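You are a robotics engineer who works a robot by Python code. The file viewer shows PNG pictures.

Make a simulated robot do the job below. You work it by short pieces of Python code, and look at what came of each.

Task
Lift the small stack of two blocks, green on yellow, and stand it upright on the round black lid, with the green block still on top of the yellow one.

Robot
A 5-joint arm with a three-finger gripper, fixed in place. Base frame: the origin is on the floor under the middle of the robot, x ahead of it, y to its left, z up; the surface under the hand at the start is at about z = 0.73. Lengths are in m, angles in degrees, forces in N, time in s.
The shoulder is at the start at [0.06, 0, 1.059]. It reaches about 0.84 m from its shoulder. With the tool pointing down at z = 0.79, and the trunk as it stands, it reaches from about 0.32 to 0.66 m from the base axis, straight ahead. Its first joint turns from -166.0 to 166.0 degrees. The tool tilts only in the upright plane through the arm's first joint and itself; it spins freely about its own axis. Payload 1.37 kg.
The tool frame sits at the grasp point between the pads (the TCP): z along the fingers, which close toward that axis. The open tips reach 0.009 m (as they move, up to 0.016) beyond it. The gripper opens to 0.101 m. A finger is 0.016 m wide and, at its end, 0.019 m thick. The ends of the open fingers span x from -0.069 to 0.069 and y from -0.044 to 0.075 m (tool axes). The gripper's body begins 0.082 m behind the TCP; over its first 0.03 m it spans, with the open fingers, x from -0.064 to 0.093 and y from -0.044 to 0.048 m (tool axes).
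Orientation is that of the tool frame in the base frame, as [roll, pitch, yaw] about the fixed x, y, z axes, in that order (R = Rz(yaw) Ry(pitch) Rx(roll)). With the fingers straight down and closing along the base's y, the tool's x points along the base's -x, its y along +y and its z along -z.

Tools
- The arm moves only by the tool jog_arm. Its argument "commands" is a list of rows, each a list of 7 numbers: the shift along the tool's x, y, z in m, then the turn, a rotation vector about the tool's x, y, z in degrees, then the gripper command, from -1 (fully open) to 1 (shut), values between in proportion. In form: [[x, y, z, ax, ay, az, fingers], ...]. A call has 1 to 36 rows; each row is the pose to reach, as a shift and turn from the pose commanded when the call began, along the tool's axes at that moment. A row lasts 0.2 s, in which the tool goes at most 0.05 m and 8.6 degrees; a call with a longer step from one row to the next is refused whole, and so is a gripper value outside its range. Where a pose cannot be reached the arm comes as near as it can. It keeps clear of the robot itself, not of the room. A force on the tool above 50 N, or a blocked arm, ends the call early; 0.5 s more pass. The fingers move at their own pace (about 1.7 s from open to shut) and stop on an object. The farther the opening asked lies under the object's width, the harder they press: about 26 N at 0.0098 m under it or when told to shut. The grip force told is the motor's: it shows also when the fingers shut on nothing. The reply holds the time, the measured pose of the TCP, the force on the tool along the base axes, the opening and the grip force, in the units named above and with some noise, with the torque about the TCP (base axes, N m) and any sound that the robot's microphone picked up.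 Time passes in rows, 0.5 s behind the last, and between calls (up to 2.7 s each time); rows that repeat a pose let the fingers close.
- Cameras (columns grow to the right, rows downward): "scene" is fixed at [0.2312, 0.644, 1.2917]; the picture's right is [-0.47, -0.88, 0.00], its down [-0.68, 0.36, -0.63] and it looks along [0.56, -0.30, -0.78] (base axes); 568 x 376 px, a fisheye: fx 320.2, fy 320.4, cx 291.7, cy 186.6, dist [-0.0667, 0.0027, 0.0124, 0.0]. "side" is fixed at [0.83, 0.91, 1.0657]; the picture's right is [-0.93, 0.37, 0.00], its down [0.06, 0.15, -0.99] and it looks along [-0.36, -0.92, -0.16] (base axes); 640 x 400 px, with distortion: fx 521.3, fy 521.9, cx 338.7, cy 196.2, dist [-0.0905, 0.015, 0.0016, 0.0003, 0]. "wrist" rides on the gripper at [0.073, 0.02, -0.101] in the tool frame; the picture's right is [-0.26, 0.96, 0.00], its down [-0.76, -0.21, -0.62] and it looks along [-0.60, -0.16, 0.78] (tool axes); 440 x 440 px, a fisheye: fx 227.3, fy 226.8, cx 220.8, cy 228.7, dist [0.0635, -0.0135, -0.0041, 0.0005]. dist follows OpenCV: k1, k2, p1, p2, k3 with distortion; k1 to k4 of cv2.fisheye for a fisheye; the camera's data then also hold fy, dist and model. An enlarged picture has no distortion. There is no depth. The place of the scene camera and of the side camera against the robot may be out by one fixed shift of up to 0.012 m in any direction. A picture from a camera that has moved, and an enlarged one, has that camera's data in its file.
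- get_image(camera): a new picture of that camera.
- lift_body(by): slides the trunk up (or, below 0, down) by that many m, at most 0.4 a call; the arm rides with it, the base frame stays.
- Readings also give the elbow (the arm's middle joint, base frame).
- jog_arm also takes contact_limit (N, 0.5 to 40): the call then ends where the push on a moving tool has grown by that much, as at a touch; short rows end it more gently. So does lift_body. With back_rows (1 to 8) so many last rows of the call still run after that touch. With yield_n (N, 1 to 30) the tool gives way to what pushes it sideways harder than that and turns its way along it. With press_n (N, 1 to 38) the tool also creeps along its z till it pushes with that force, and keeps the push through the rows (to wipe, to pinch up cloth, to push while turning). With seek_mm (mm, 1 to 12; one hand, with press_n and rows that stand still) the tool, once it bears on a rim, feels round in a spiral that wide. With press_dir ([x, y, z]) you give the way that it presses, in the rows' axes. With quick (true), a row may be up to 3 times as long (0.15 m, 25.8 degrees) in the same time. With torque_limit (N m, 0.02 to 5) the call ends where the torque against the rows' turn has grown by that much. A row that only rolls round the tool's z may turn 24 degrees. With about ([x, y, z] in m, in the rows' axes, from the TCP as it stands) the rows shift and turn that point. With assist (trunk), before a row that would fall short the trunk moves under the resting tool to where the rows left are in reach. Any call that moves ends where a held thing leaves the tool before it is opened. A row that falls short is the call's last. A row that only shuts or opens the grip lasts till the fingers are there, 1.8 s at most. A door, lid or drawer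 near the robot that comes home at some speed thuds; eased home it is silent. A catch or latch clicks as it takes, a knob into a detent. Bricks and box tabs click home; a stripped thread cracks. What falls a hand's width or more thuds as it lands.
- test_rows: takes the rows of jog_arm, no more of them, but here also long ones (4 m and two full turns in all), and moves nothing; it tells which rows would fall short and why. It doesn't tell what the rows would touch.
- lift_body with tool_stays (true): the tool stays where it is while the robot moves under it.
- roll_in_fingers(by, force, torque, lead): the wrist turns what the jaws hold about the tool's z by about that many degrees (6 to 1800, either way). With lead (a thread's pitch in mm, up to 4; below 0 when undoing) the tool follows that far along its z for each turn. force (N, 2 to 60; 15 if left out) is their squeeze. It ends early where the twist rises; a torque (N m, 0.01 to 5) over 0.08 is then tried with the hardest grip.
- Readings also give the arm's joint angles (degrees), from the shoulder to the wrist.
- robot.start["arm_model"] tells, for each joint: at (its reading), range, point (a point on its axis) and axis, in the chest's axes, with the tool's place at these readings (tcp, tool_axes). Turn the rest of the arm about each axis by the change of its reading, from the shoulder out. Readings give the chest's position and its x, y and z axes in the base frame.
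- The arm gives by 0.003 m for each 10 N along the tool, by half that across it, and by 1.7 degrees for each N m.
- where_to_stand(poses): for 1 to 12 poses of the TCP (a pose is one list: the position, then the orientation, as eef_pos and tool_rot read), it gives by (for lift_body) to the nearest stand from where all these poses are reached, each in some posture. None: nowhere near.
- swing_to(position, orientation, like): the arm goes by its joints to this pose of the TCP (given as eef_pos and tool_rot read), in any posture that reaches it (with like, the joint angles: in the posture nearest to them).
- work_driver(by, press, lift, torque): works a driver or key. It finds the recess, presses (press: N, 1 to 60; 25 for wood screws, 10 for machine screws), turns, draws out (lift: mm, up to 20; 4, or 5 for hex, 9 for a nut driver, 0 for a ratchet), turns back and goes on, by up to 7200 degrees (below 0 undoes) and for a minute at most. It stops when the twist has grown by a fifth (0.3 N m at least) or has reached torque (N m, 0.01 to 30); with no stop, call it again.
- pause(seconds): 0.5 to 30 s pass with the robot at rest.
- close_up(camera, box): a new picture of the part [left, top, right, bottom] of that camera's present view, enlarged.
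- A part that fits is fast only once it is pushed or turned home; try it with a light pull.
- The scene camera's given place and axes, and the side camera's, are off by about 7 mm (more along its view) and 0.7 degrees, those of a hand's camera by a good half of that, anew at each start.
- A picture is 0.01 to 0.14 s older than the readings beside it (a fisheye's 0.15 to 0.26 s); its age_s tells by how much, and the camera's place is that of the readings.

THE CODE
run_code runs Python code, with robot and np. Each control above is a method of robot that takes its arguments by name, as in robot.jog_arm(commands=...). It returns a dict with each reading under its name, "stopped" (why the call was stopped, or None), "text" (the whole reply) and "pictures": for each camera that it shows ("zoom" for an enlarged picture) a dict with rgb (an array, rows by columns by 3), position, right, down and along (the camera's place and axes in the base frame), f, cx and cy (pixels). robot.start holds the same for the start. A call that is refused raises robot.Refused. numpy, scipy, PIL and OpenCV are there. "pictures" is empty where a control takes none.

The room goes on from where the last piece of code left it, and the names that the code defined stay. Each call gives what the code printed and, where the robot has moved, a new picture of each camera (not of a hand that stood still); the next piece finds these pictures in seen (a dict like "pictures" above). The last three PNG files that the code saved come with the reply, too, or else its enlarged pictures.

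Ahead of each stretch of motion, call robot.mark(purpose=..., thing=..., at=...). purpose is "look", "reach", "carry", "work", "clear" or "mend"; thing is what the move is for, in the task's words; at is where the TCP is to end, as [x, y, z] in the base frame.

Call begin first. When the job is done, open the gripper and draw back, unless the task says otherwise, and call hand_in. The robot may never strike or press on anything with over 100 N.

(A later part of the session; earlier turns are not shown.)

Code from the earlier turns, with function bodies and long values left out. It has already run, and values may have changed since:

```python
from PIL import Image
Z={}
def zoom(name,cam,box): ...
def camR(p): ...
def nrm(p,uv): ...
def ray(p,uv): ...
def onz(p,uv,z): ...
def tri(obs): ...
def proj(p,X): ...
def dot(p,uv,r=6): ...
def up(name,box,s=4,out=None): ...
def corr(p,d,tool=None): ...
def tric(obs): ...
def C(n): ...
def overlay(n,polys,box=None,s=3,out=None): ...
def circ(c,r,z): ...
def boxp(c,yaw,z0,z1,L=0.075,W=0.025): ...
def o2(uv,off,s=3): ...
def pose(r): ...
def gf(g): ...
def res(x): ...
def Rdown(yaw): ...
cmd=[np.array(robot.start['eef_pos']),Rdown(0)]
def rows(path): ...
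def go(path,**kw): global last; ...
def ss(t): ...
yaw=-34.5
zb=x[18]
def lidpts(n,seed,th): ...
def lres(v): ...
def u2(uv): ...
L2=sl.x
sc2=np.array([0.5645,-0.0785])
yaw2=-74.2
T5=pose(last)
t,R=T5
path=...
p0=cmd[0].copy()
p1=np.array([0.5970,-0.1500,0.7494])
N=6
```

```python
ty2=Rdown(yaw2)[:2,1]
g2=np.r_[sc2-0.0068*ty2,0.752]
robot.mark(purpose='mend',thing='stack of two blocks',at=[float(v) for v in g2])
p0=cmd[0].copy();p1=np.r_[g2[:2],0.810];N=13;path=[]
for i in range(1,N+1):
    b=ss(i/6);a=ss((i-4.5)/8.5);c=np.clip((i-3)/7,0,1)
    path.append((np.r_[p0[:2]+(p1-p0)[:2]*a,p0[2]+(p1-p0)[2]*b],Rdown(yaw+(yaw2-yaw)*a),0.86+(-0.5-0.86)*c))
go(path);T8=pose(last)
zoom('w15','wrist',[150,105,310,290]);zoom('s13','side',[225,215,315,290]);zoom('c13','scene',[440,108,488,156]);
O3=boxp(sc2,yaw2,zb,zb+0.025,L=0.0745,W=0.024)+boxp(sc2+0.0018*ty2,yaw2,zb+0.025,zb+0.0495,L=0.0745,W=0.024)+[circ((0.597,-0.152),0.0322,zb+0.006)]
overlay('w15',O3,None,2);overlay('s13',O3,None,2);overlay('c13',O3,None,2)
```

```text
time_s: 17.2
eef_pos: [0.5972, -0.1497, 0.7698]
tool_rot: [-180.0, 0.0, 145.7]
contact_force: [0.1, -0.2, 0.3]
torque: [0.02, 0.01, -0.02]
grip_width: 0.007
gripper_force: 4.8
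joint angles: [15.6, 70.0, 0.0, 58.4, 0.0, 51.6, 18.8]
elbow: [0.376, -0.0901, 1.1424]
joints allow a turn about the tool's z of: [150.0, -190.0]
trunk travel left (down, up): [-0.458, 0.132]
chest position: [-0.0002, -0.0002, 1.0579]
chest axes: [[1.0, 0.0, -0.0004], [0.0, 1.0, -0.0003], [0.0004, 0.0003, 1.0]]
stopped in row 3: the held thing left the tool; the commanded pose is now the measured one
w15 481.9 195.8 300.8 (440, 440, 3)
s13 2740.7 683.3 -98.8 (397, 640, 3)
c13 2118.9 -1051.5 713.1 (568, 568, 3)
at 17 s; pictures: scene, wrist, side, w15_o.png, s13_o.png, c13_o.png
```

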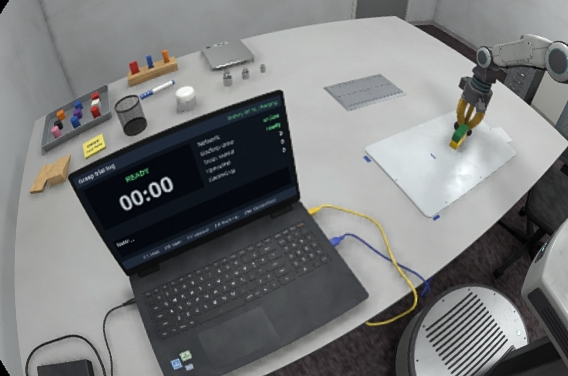

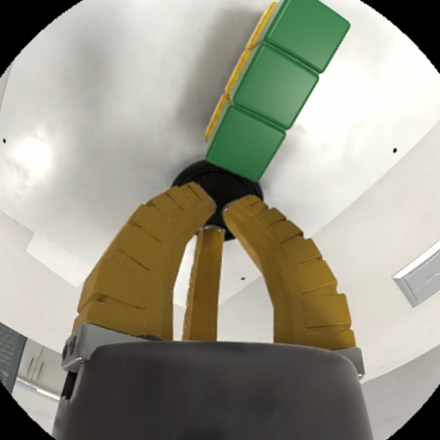

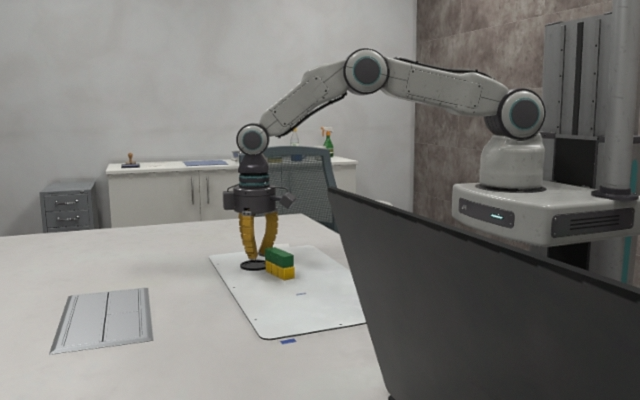

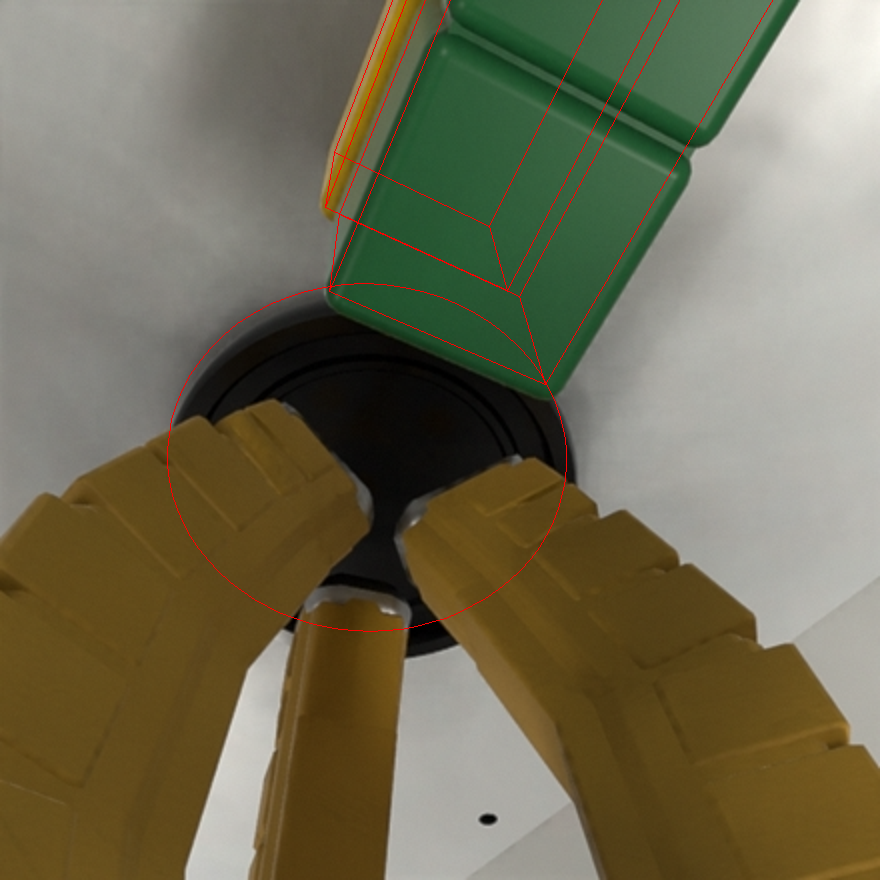

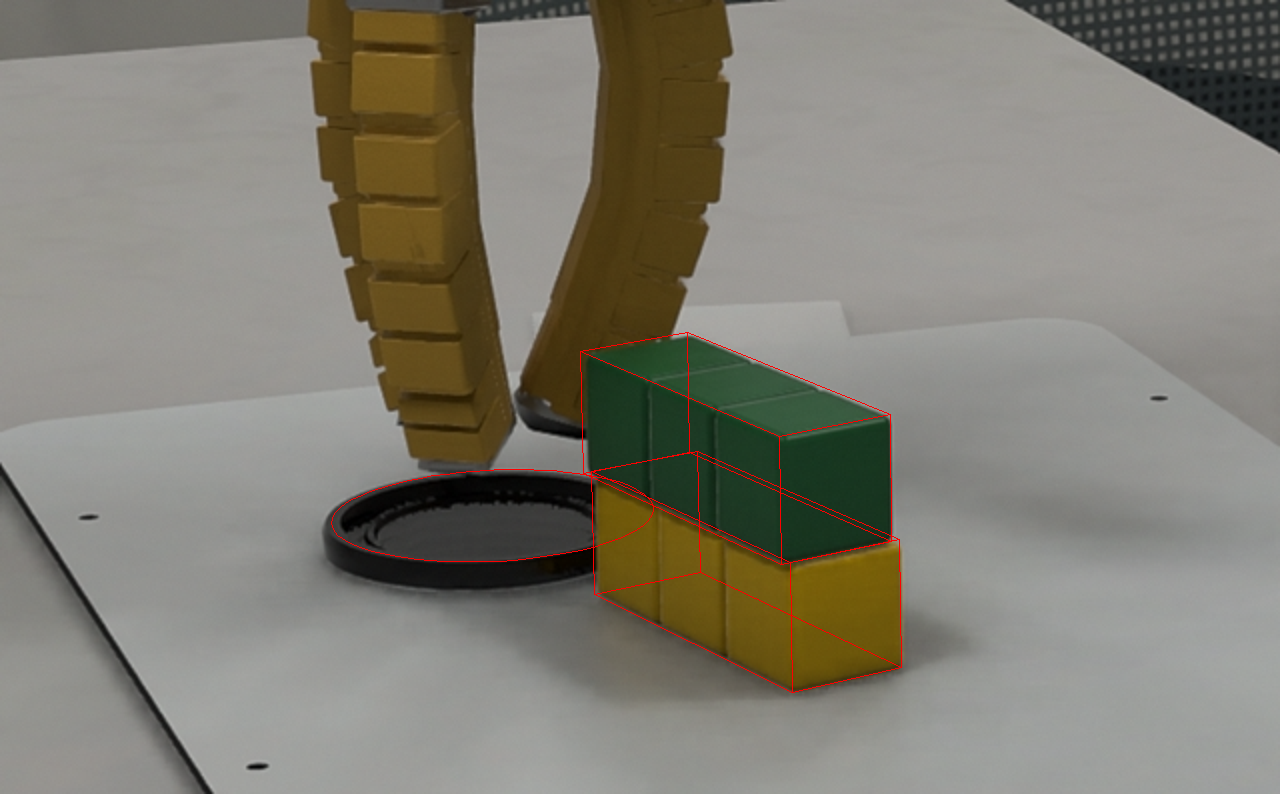

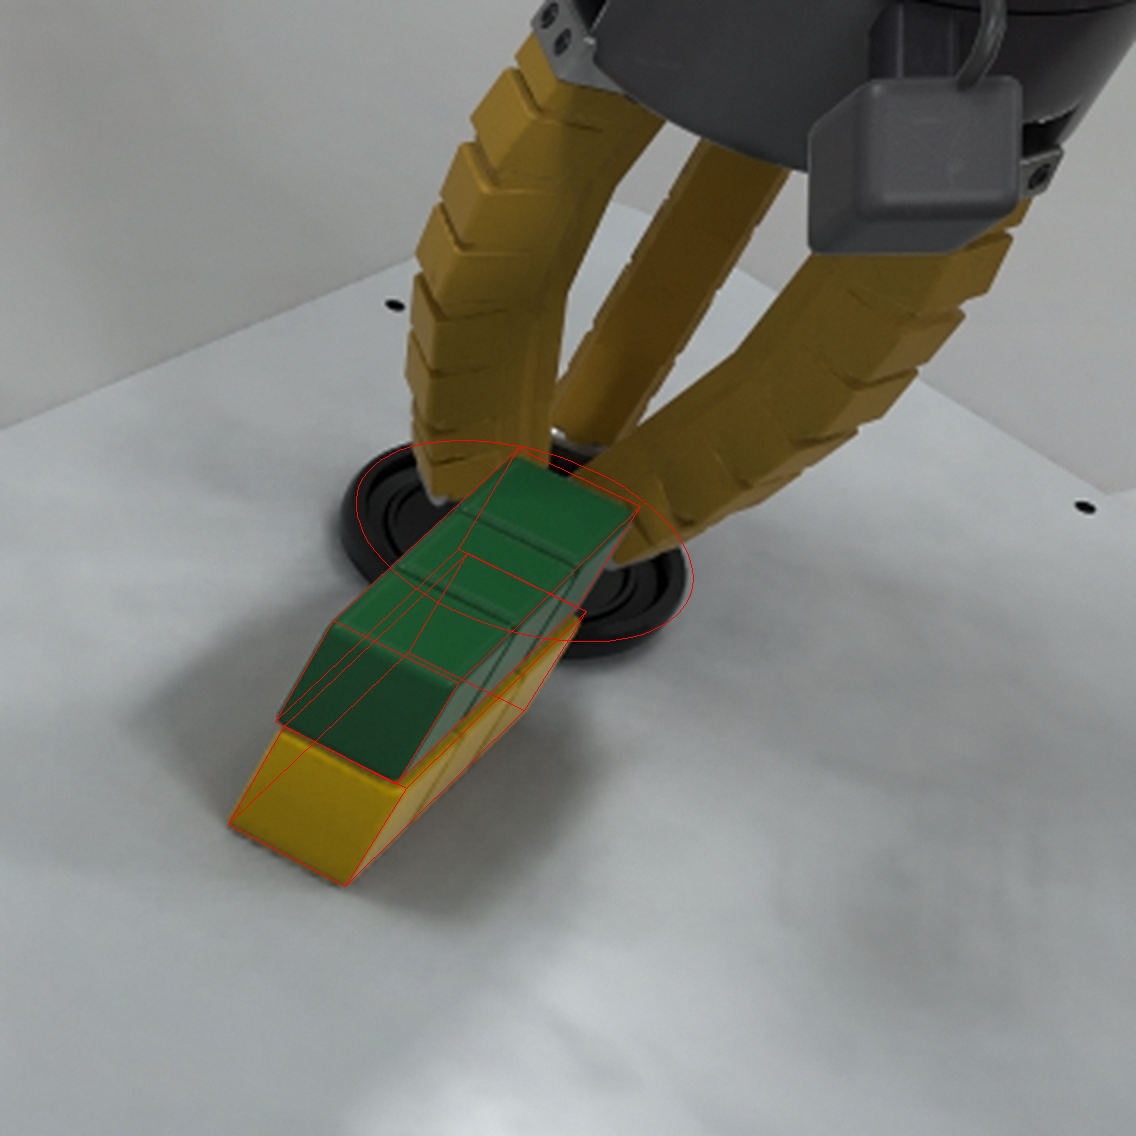

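```python
cmd[0]=np.array([0.5972,-0.1498,0.7695]);cmd[1]=Rdown(-34.3)
p0=cmd[0].copy();p1=np.r_[g2[:2],0.810];N=11;path=[]
for i in range(1,N+1):
    b=ss(i/4.5);a=ss((i-3)/8);c=np.clip(i/7,0,1)
    path.append((np.r_[p0[:2]+(p1-p0)[:2]*a,p0[2]+(p1-p0)[2]*b],Rdown(-34.3+(yaw2+34.3)*a),0.86+(-0.5-0.86)*c))
go(path);T8=pose(last)
zoom('w15','wrist',[150,105,310,290]);zoom('s13','side',[225,215,315,290]);zoom('c13','scene',[440,108,488,156]);
O3[-1]=circ((0.598,-0.151),0.0322,zb+0.006)
overlay('w15',O3,None,2);overlay('s13',O3,None,2);overlay('c13',O3,None,2)
```

```text
time_s: 19.8
eef_pos: [0.5584, -0.0798, 0.81]
tool_rot: [179.7, 0.1, 105.8]
contact_force: [0.2, -0.5, -0.3]
torque: [0.01, 0.0, 0.0]
grip_width: 0.074
gripper_force: 2.3
joint angles: [9.2, 56.3, 0.0, 81.5, 0.0, 41.9, 65.0]
elbow: [0.3584, -0.0487, 1.2129]
joints allow a turn about the tool's z of: [100.0, -230.0]
trunk travel left (down, up): [-0.458, 0.132]
chest position: [-0.0002, 0.0, 1.0579]
chest axes: [[1.0, 0.0, -0.0004], [0.0, 1.0, -0.0005], [0.0004, 0.0005, 1.0]]
w15 481.9 195.8 300.8 (440, 440, 3)
s13 2740.7 683.3 -98.8 (397, 640, 3)
c13 2118.9 -1051.5 713.1 (568, 568, 3)
at 20 s; pictures: scene, wrist, side, w15_o.png, s13_o.png, c13_o.png
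```

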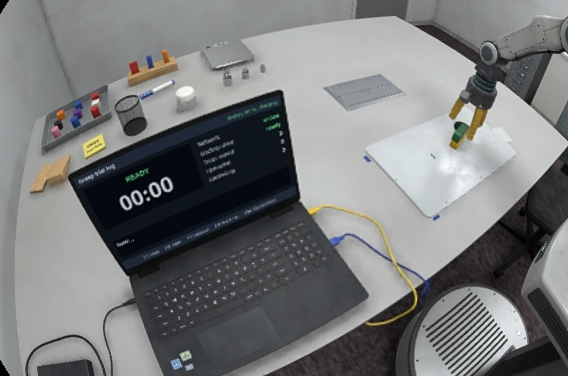

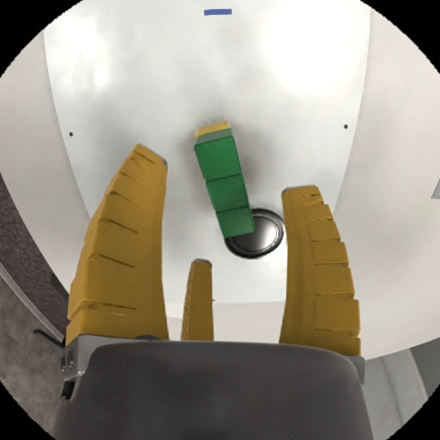

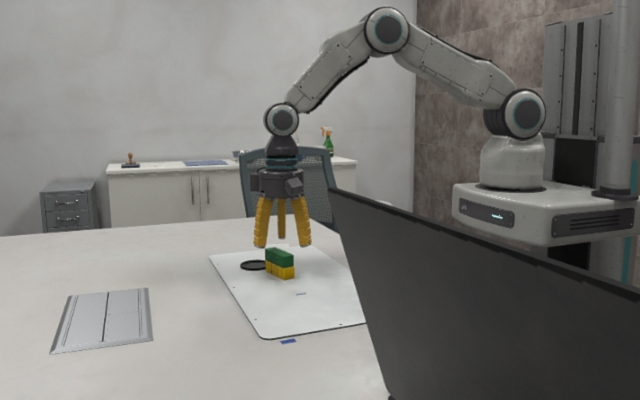

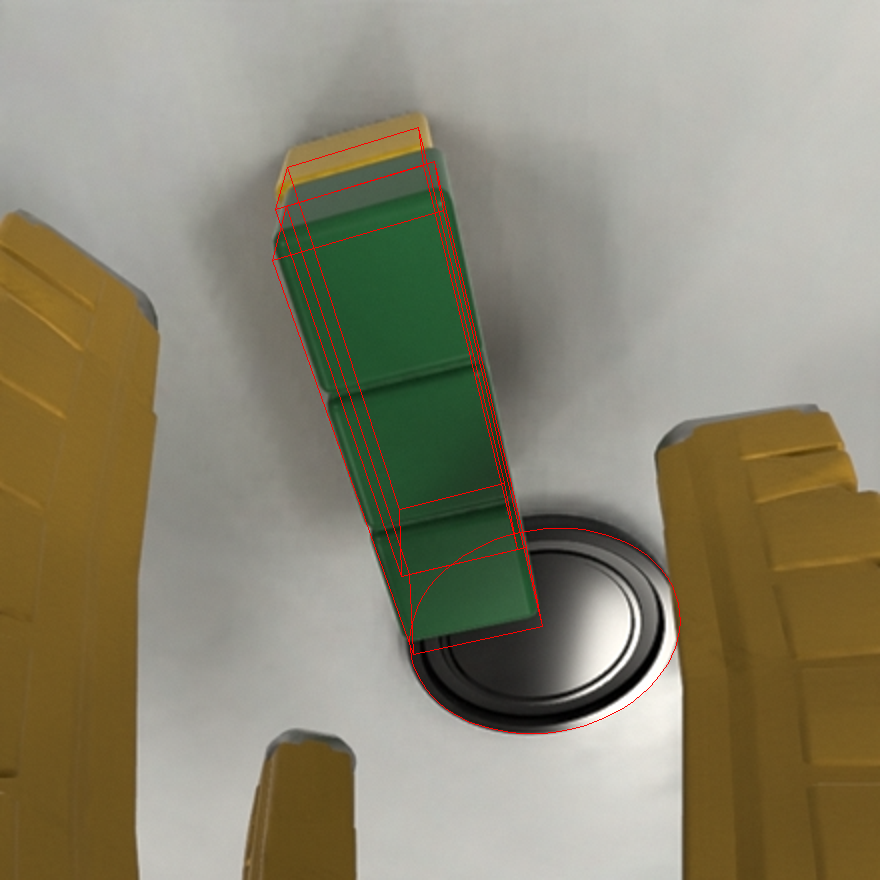

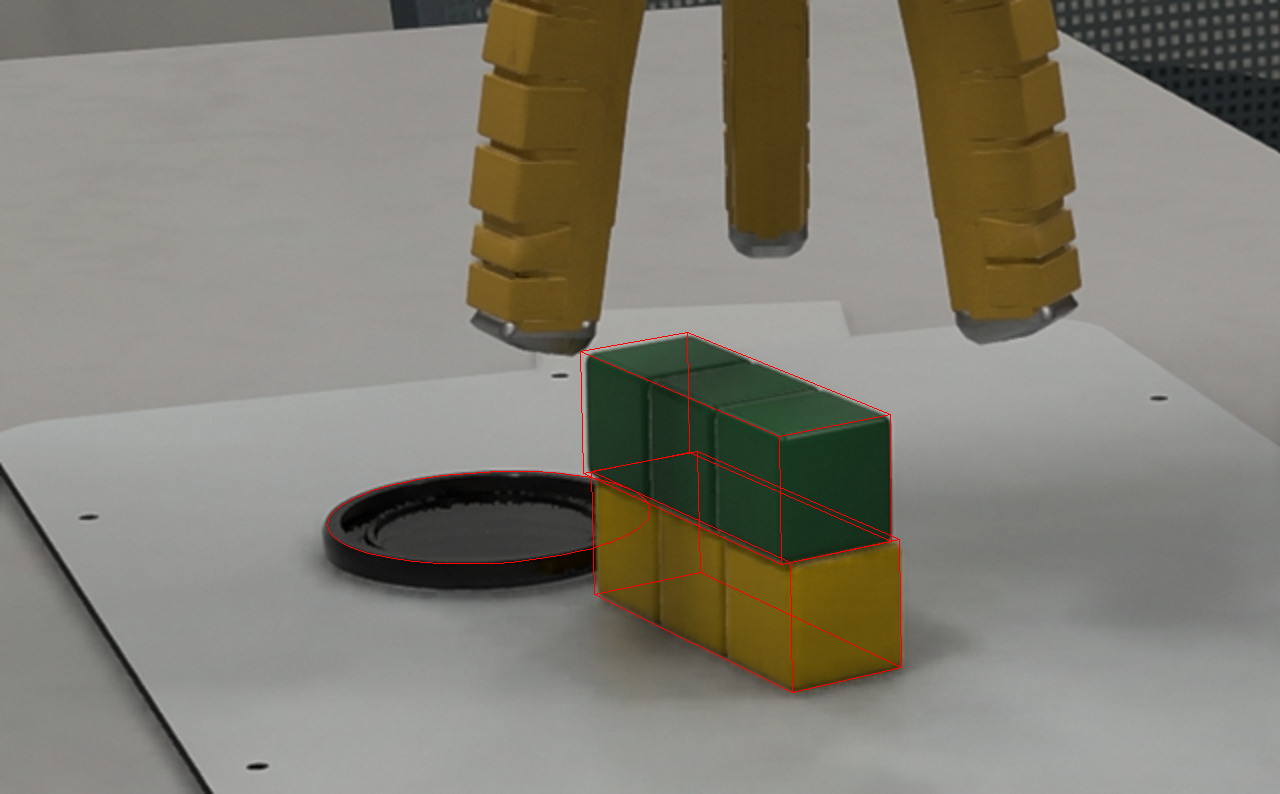

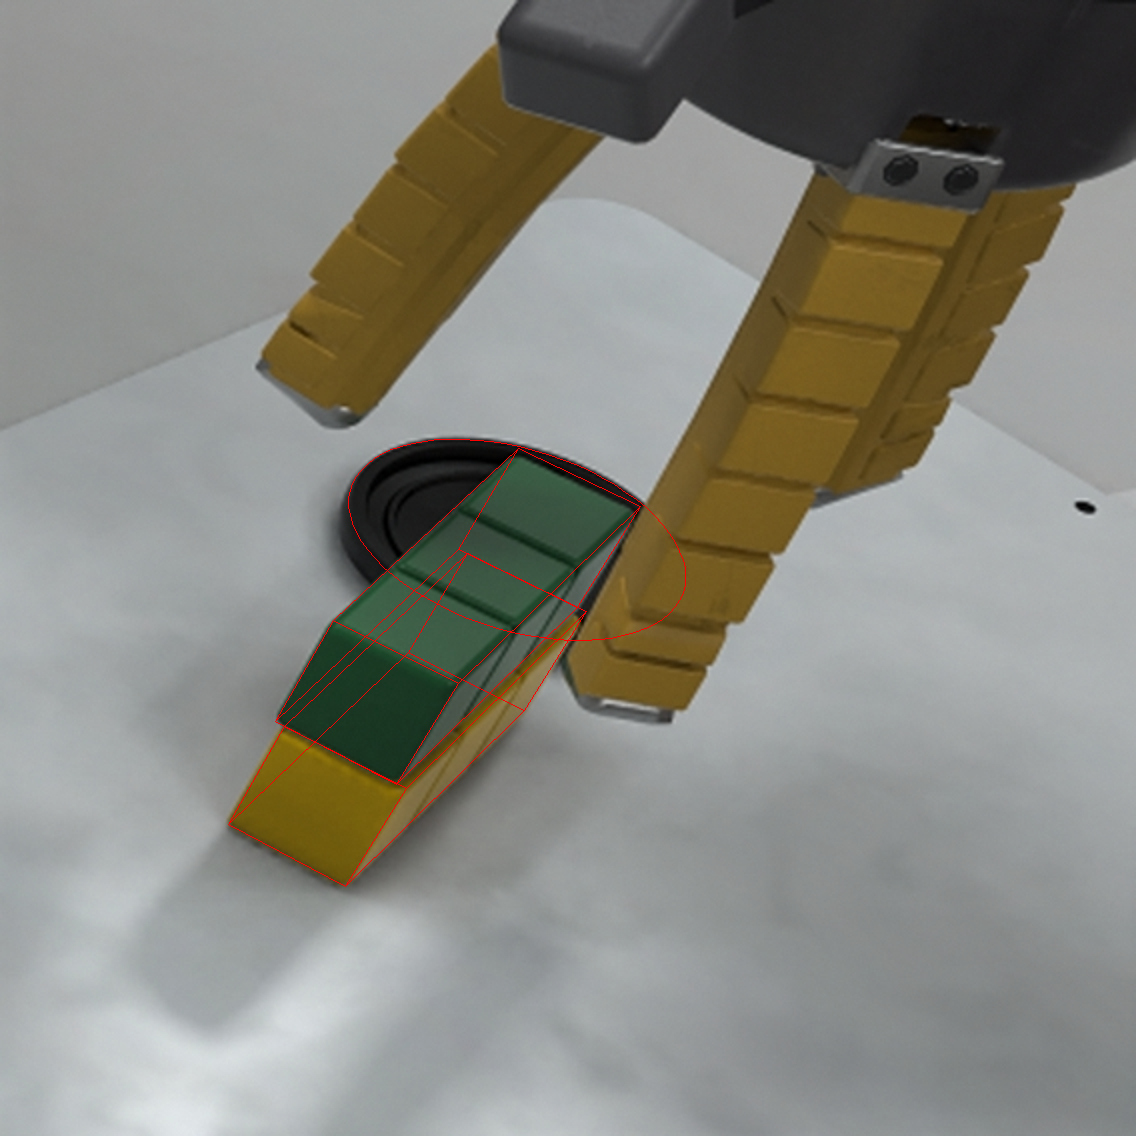

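```python
tx2=Rdown(yaw2)[:2,0]
g2=np.r_[sc2-0.0068*ty2+0.001*tx2,0.7515];gc=0.55
robot.mark(purpose='mend',thing='stack of two blocks',at=[float(v) for v in g2])
p0=cmd[0].copy();N=7
path=[(p0+(g2-p0)*ss(i/N),Rdown(yaw2),-0.5) for i in range(1,N+1)]+[(g2,Rdown(yaw2),gc)]
go(path);T9=pose(last)
zoom('w16','wrist',[130,130,330,330]);zoom('s14','side',[225,215,315,290]);zoom('c14','scene',[440,108,488,156]);
overlay('w16',O3,None,2);overlay('s14',O3,None,2);overlay('c14',O3,None,2)
```

```text
time_s: 22.9
eef_pos: [0.5593, -0.079, 0.7536]
tool_rot: [179.8, 0.1, 105.9]
contact_force: [-0.7, -0.3, 3.1]
torque: [0.06, -0.03, -0.02]
grip_width: 0.0297
gripper_force: 26.8
joint angles: [9.1, 63.4, 0.0, 80.0, 0.0, 36.4, 65.0]
elbow: [0.3723, -0.0503, 1.1798]
joints allow a turn about the tool's z of: [100.0, -230.0]
trunk travel left (down, up): [-0.458, 0.132]
chest position: [-0.0005, 0.0, 1.058]
chest axes: [[1.0, 0.0, -0.0001], [0.0, 1.0, -0.0005], [0.0001, 0.0005, 1.0]]
w16 439.5 197.2 216.6 (440, 440, 3)
s14 2740.7 683.3 -98.8 (397, 640, 3)
c14 2118.9 -1051.5 713.1 (568, 568, 3)
at 23 s; pictures: scene, wrist, side, w16_o.png, s14_o.png, c14_o.png
```

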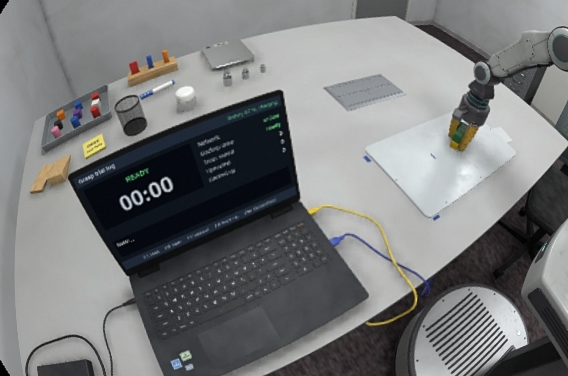

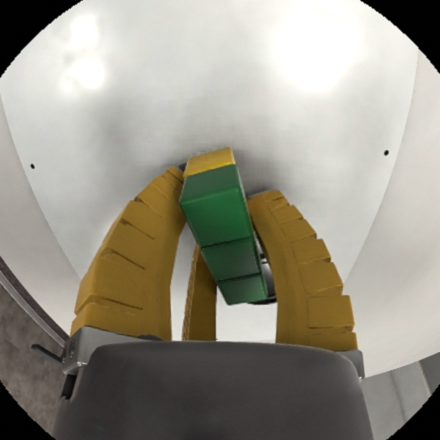

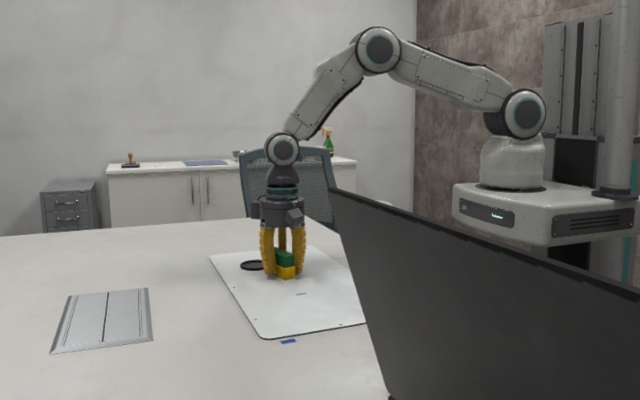

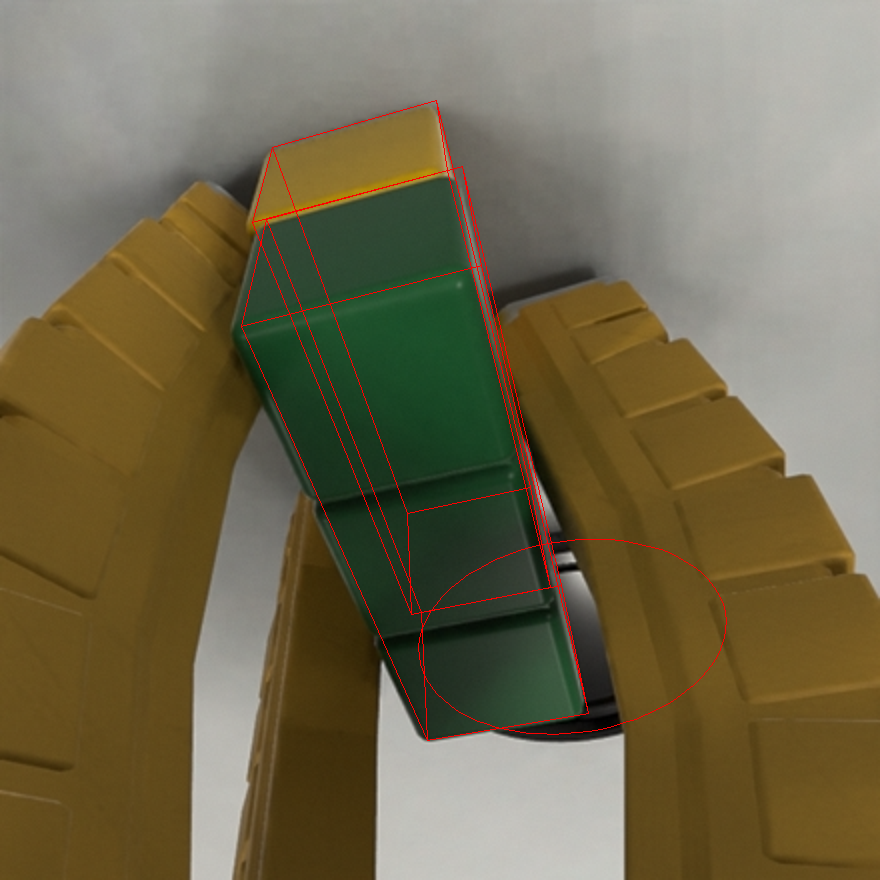

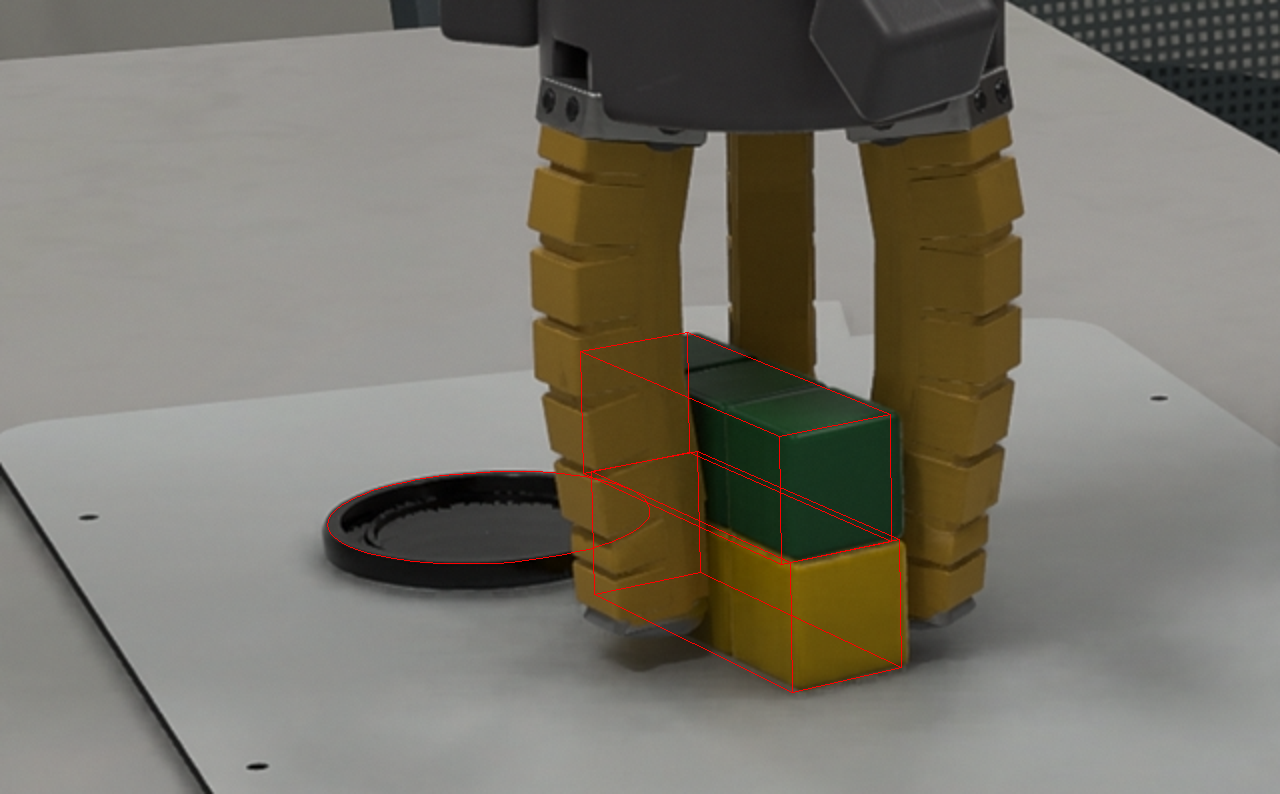

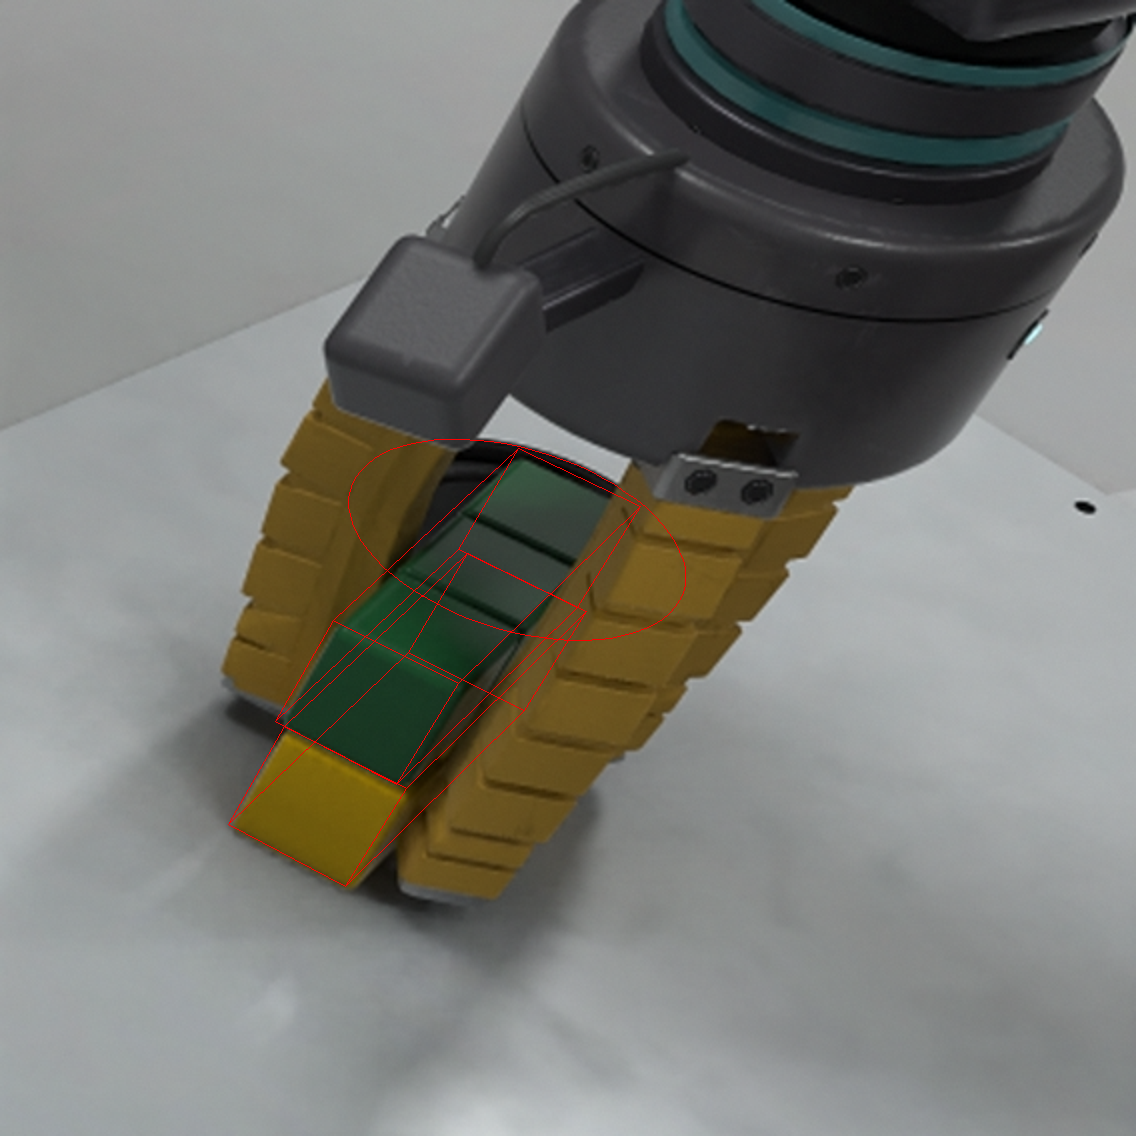

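```python
L3=np.array([0.5982,-0.1510])
place=np.r_[L3-0.0060*ty2+0.001*tx2,0.7585]
robot.mark(purpose='carry',thing='stack of two blocks',at=[float(v) for v in place])
p0=cmd[0].copy();p1=p0+[0,0,0.017];N=5
go([(p0+(p1-p0)*ss(i/N),Rdown(yaw2),gc) for i in range(1,N+1)]);T10=pose(last)
zoom('w17','wrist',[130,130,330,330]);zoom('s15','side',[225,215,315,290]);zoom('c15','scene',[440,108,488,156]);
Image.fromarray(np.hstack([Z['w16']['rgb'],Z['w17']['rgb']])).resize((1760,880),Image.BICUBIC).save('cmp.png')
O4=[[np.array(X)+[-0.0008,-0.0002,0.016] for X in P] for P in O3[:-1]]
overlay('s15',O4,None,2);overlay('c15',O4,None,2)
```

```text
time_s: 24.1
eef_pos: [0.5571, -0.0784, 0.7686]
tool_rot: [179.9, 0.1, 105.9]
contact_force: [0.4, 0.1, -0.6]
torque: [-0.01, -0.03, 0.0]
grip_width: 0.0295
gripper_force: 25.3
joint angles: [9.1, 61.4, 0.0, 80.7, 0.0, 37.8, 64.9]
elbow: [0.3693, -0.0508, 1.1907]
joints allow a turn about the tool's z of: [100.0, -230.0]
trunk travel left (down, up): [-0.458, 0.132]
chest position: [-0.0001, 0.0, 1.0579]
chest axes: [[1.0, 0.0, -0.0004], [0.0, 1.0, -0.0004], [0.0004, 0.0004, 1.0]]
w17 439.5 197.2 216.6 (440, 440, 3)
s15 2740.7 683.3 -98.8 (397, 640, 3)
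c15 2118.9 -1051.5 713.1 (568, 568, 3)
at 24 s; pictures: scene, wrist, side, cmp.png, s15_o.png, c15_o.png
```

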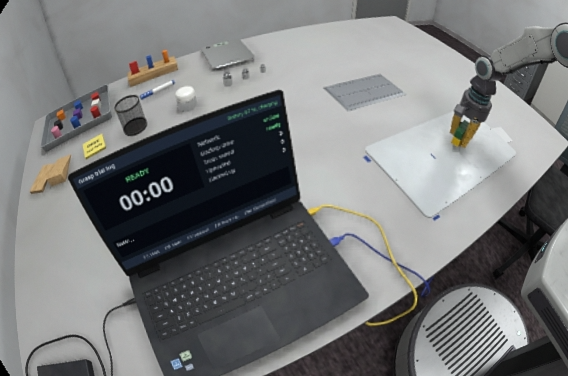

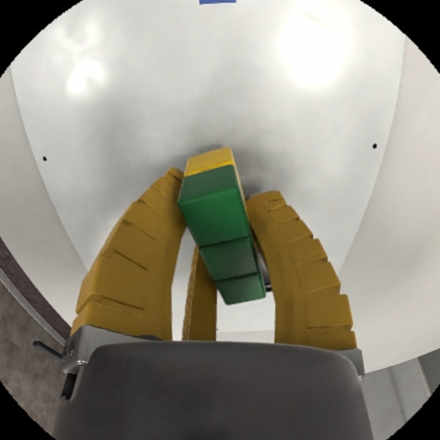

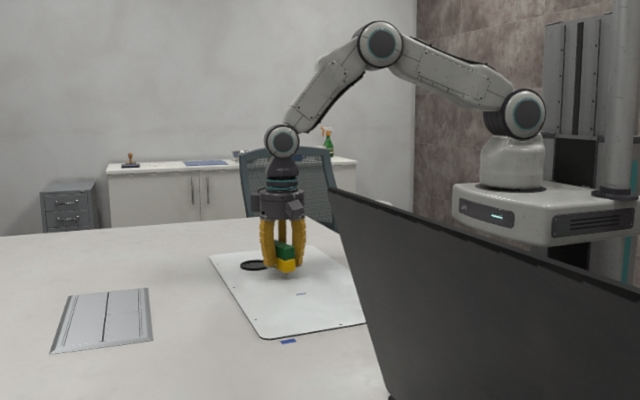

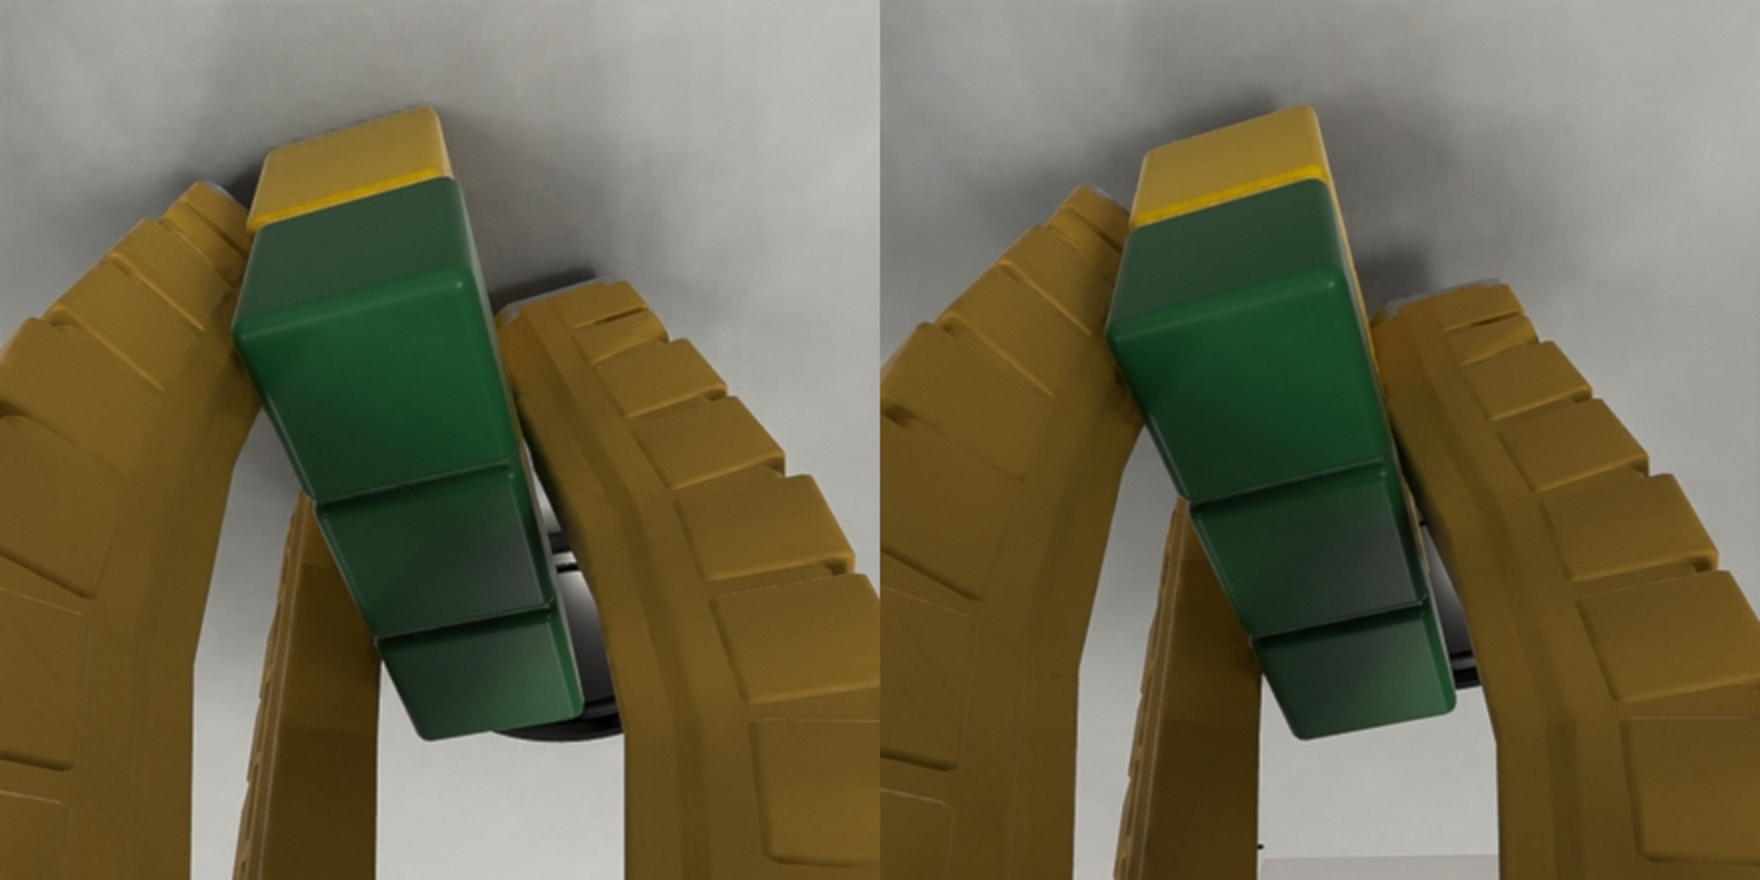

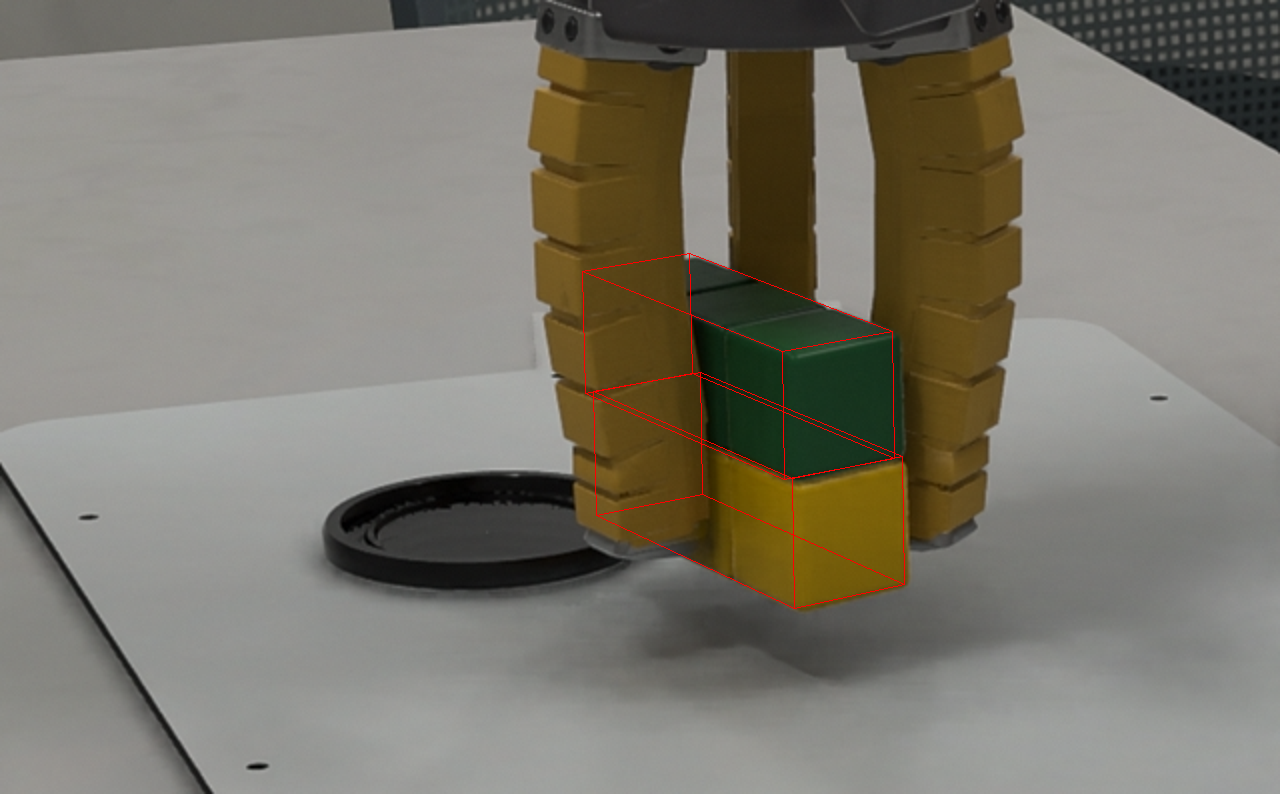

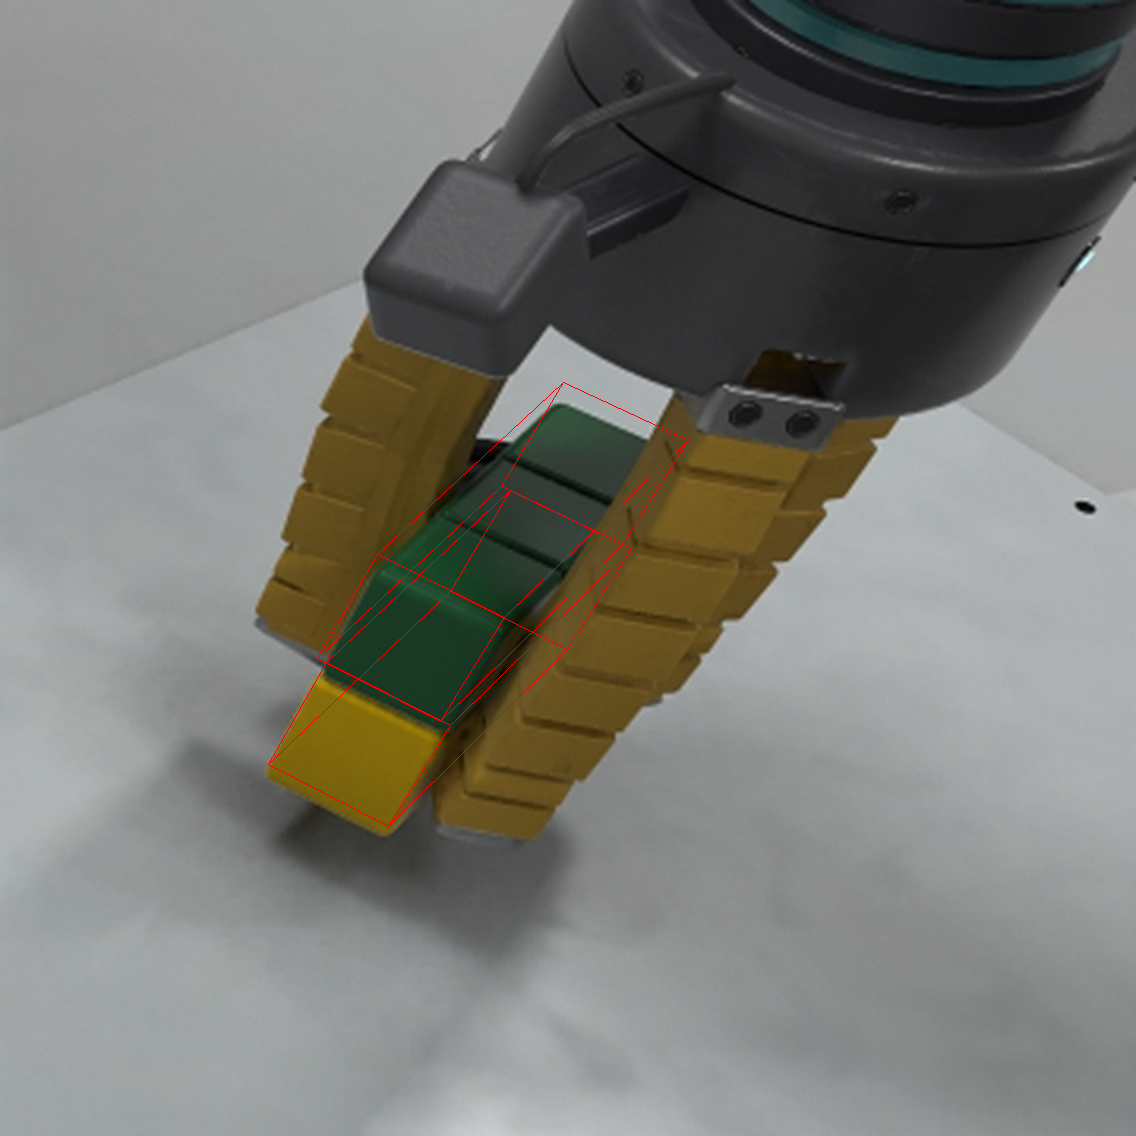

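```python
p0=cmd[0].copy();p1=np.r_[place[:2],0.7655];N=10;path=[]
for i in range(1,N+1):
    t=i/N;a=ss(t);b=ss((t-0.7)/0.3)
    path.append((np.r_[p0[:2]+(p1-p0)[:2]*a,p0[2]+(p1-p0)[2]*b],Rdown(yaw2),gc))
go(path);T11=pose(last)
zoom('w18','wrist',[130,130,330,330]);zoom('s16','side',[215,215,305,290]);zoom('c16','scene',[440,103,488,151]);
Image.fromarray(np.hstack([Z['w17']['rgb'],Z['w18']['rgb']])).resize((1760,880),Image.BICUBIC).save('cmp.png')
z1=zb+0.0125
O5=boxp(L3,yaw2,z1,z1+0.025,L=0.0745,W=0.024)+boxp(L3,yaw2,z1+0.025,z1+0.0495,L=0.0745,W=0.024)+[circ(L3,0.0322,zb+0.006)]
overlay('s16',O5,None,2);overlay('c16',O5,None,2)
```

```text
time_s: 26.4
eef_pos: [0.5911, -0.1523, 0.7666]
tool_rot: [179.9, 0.1, 105.9]
contact_force: [-0.4, -0.1, -0.6]
torque: [-0.03, 0.03, 0.01]
grip_width: 0.0295
gripper_force: 25.4
joint angles: [16.0, 69.5, 0.0, 60.7, 0.0, 49.7, 58.1]
elbow: [0.3754, -0.0893, 1.1413]
joints allow a turn about the tool's z of: [110.0, -230.0]
trunk travel left (down, up): [-0.458, 0.132]
chest position: [-0.0, -0.0003, 1.0579]
chest axes: [[1.0, 0.0, -0.0006], [0.0, 1.0, -0.0002], [0.0006, 0.0002, 1.0]]
w18 439.5 197.2 216.6 (440, 440, 3)
s16 2737.4 735.7 -98.7 (397, 640, 3)
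c16 2118.9 -1056.2 753.3 (568, 568, 3)
at 26 s; pictures: scene, wrist, side, cmp.png, s16_o.png, c16_o.png
```

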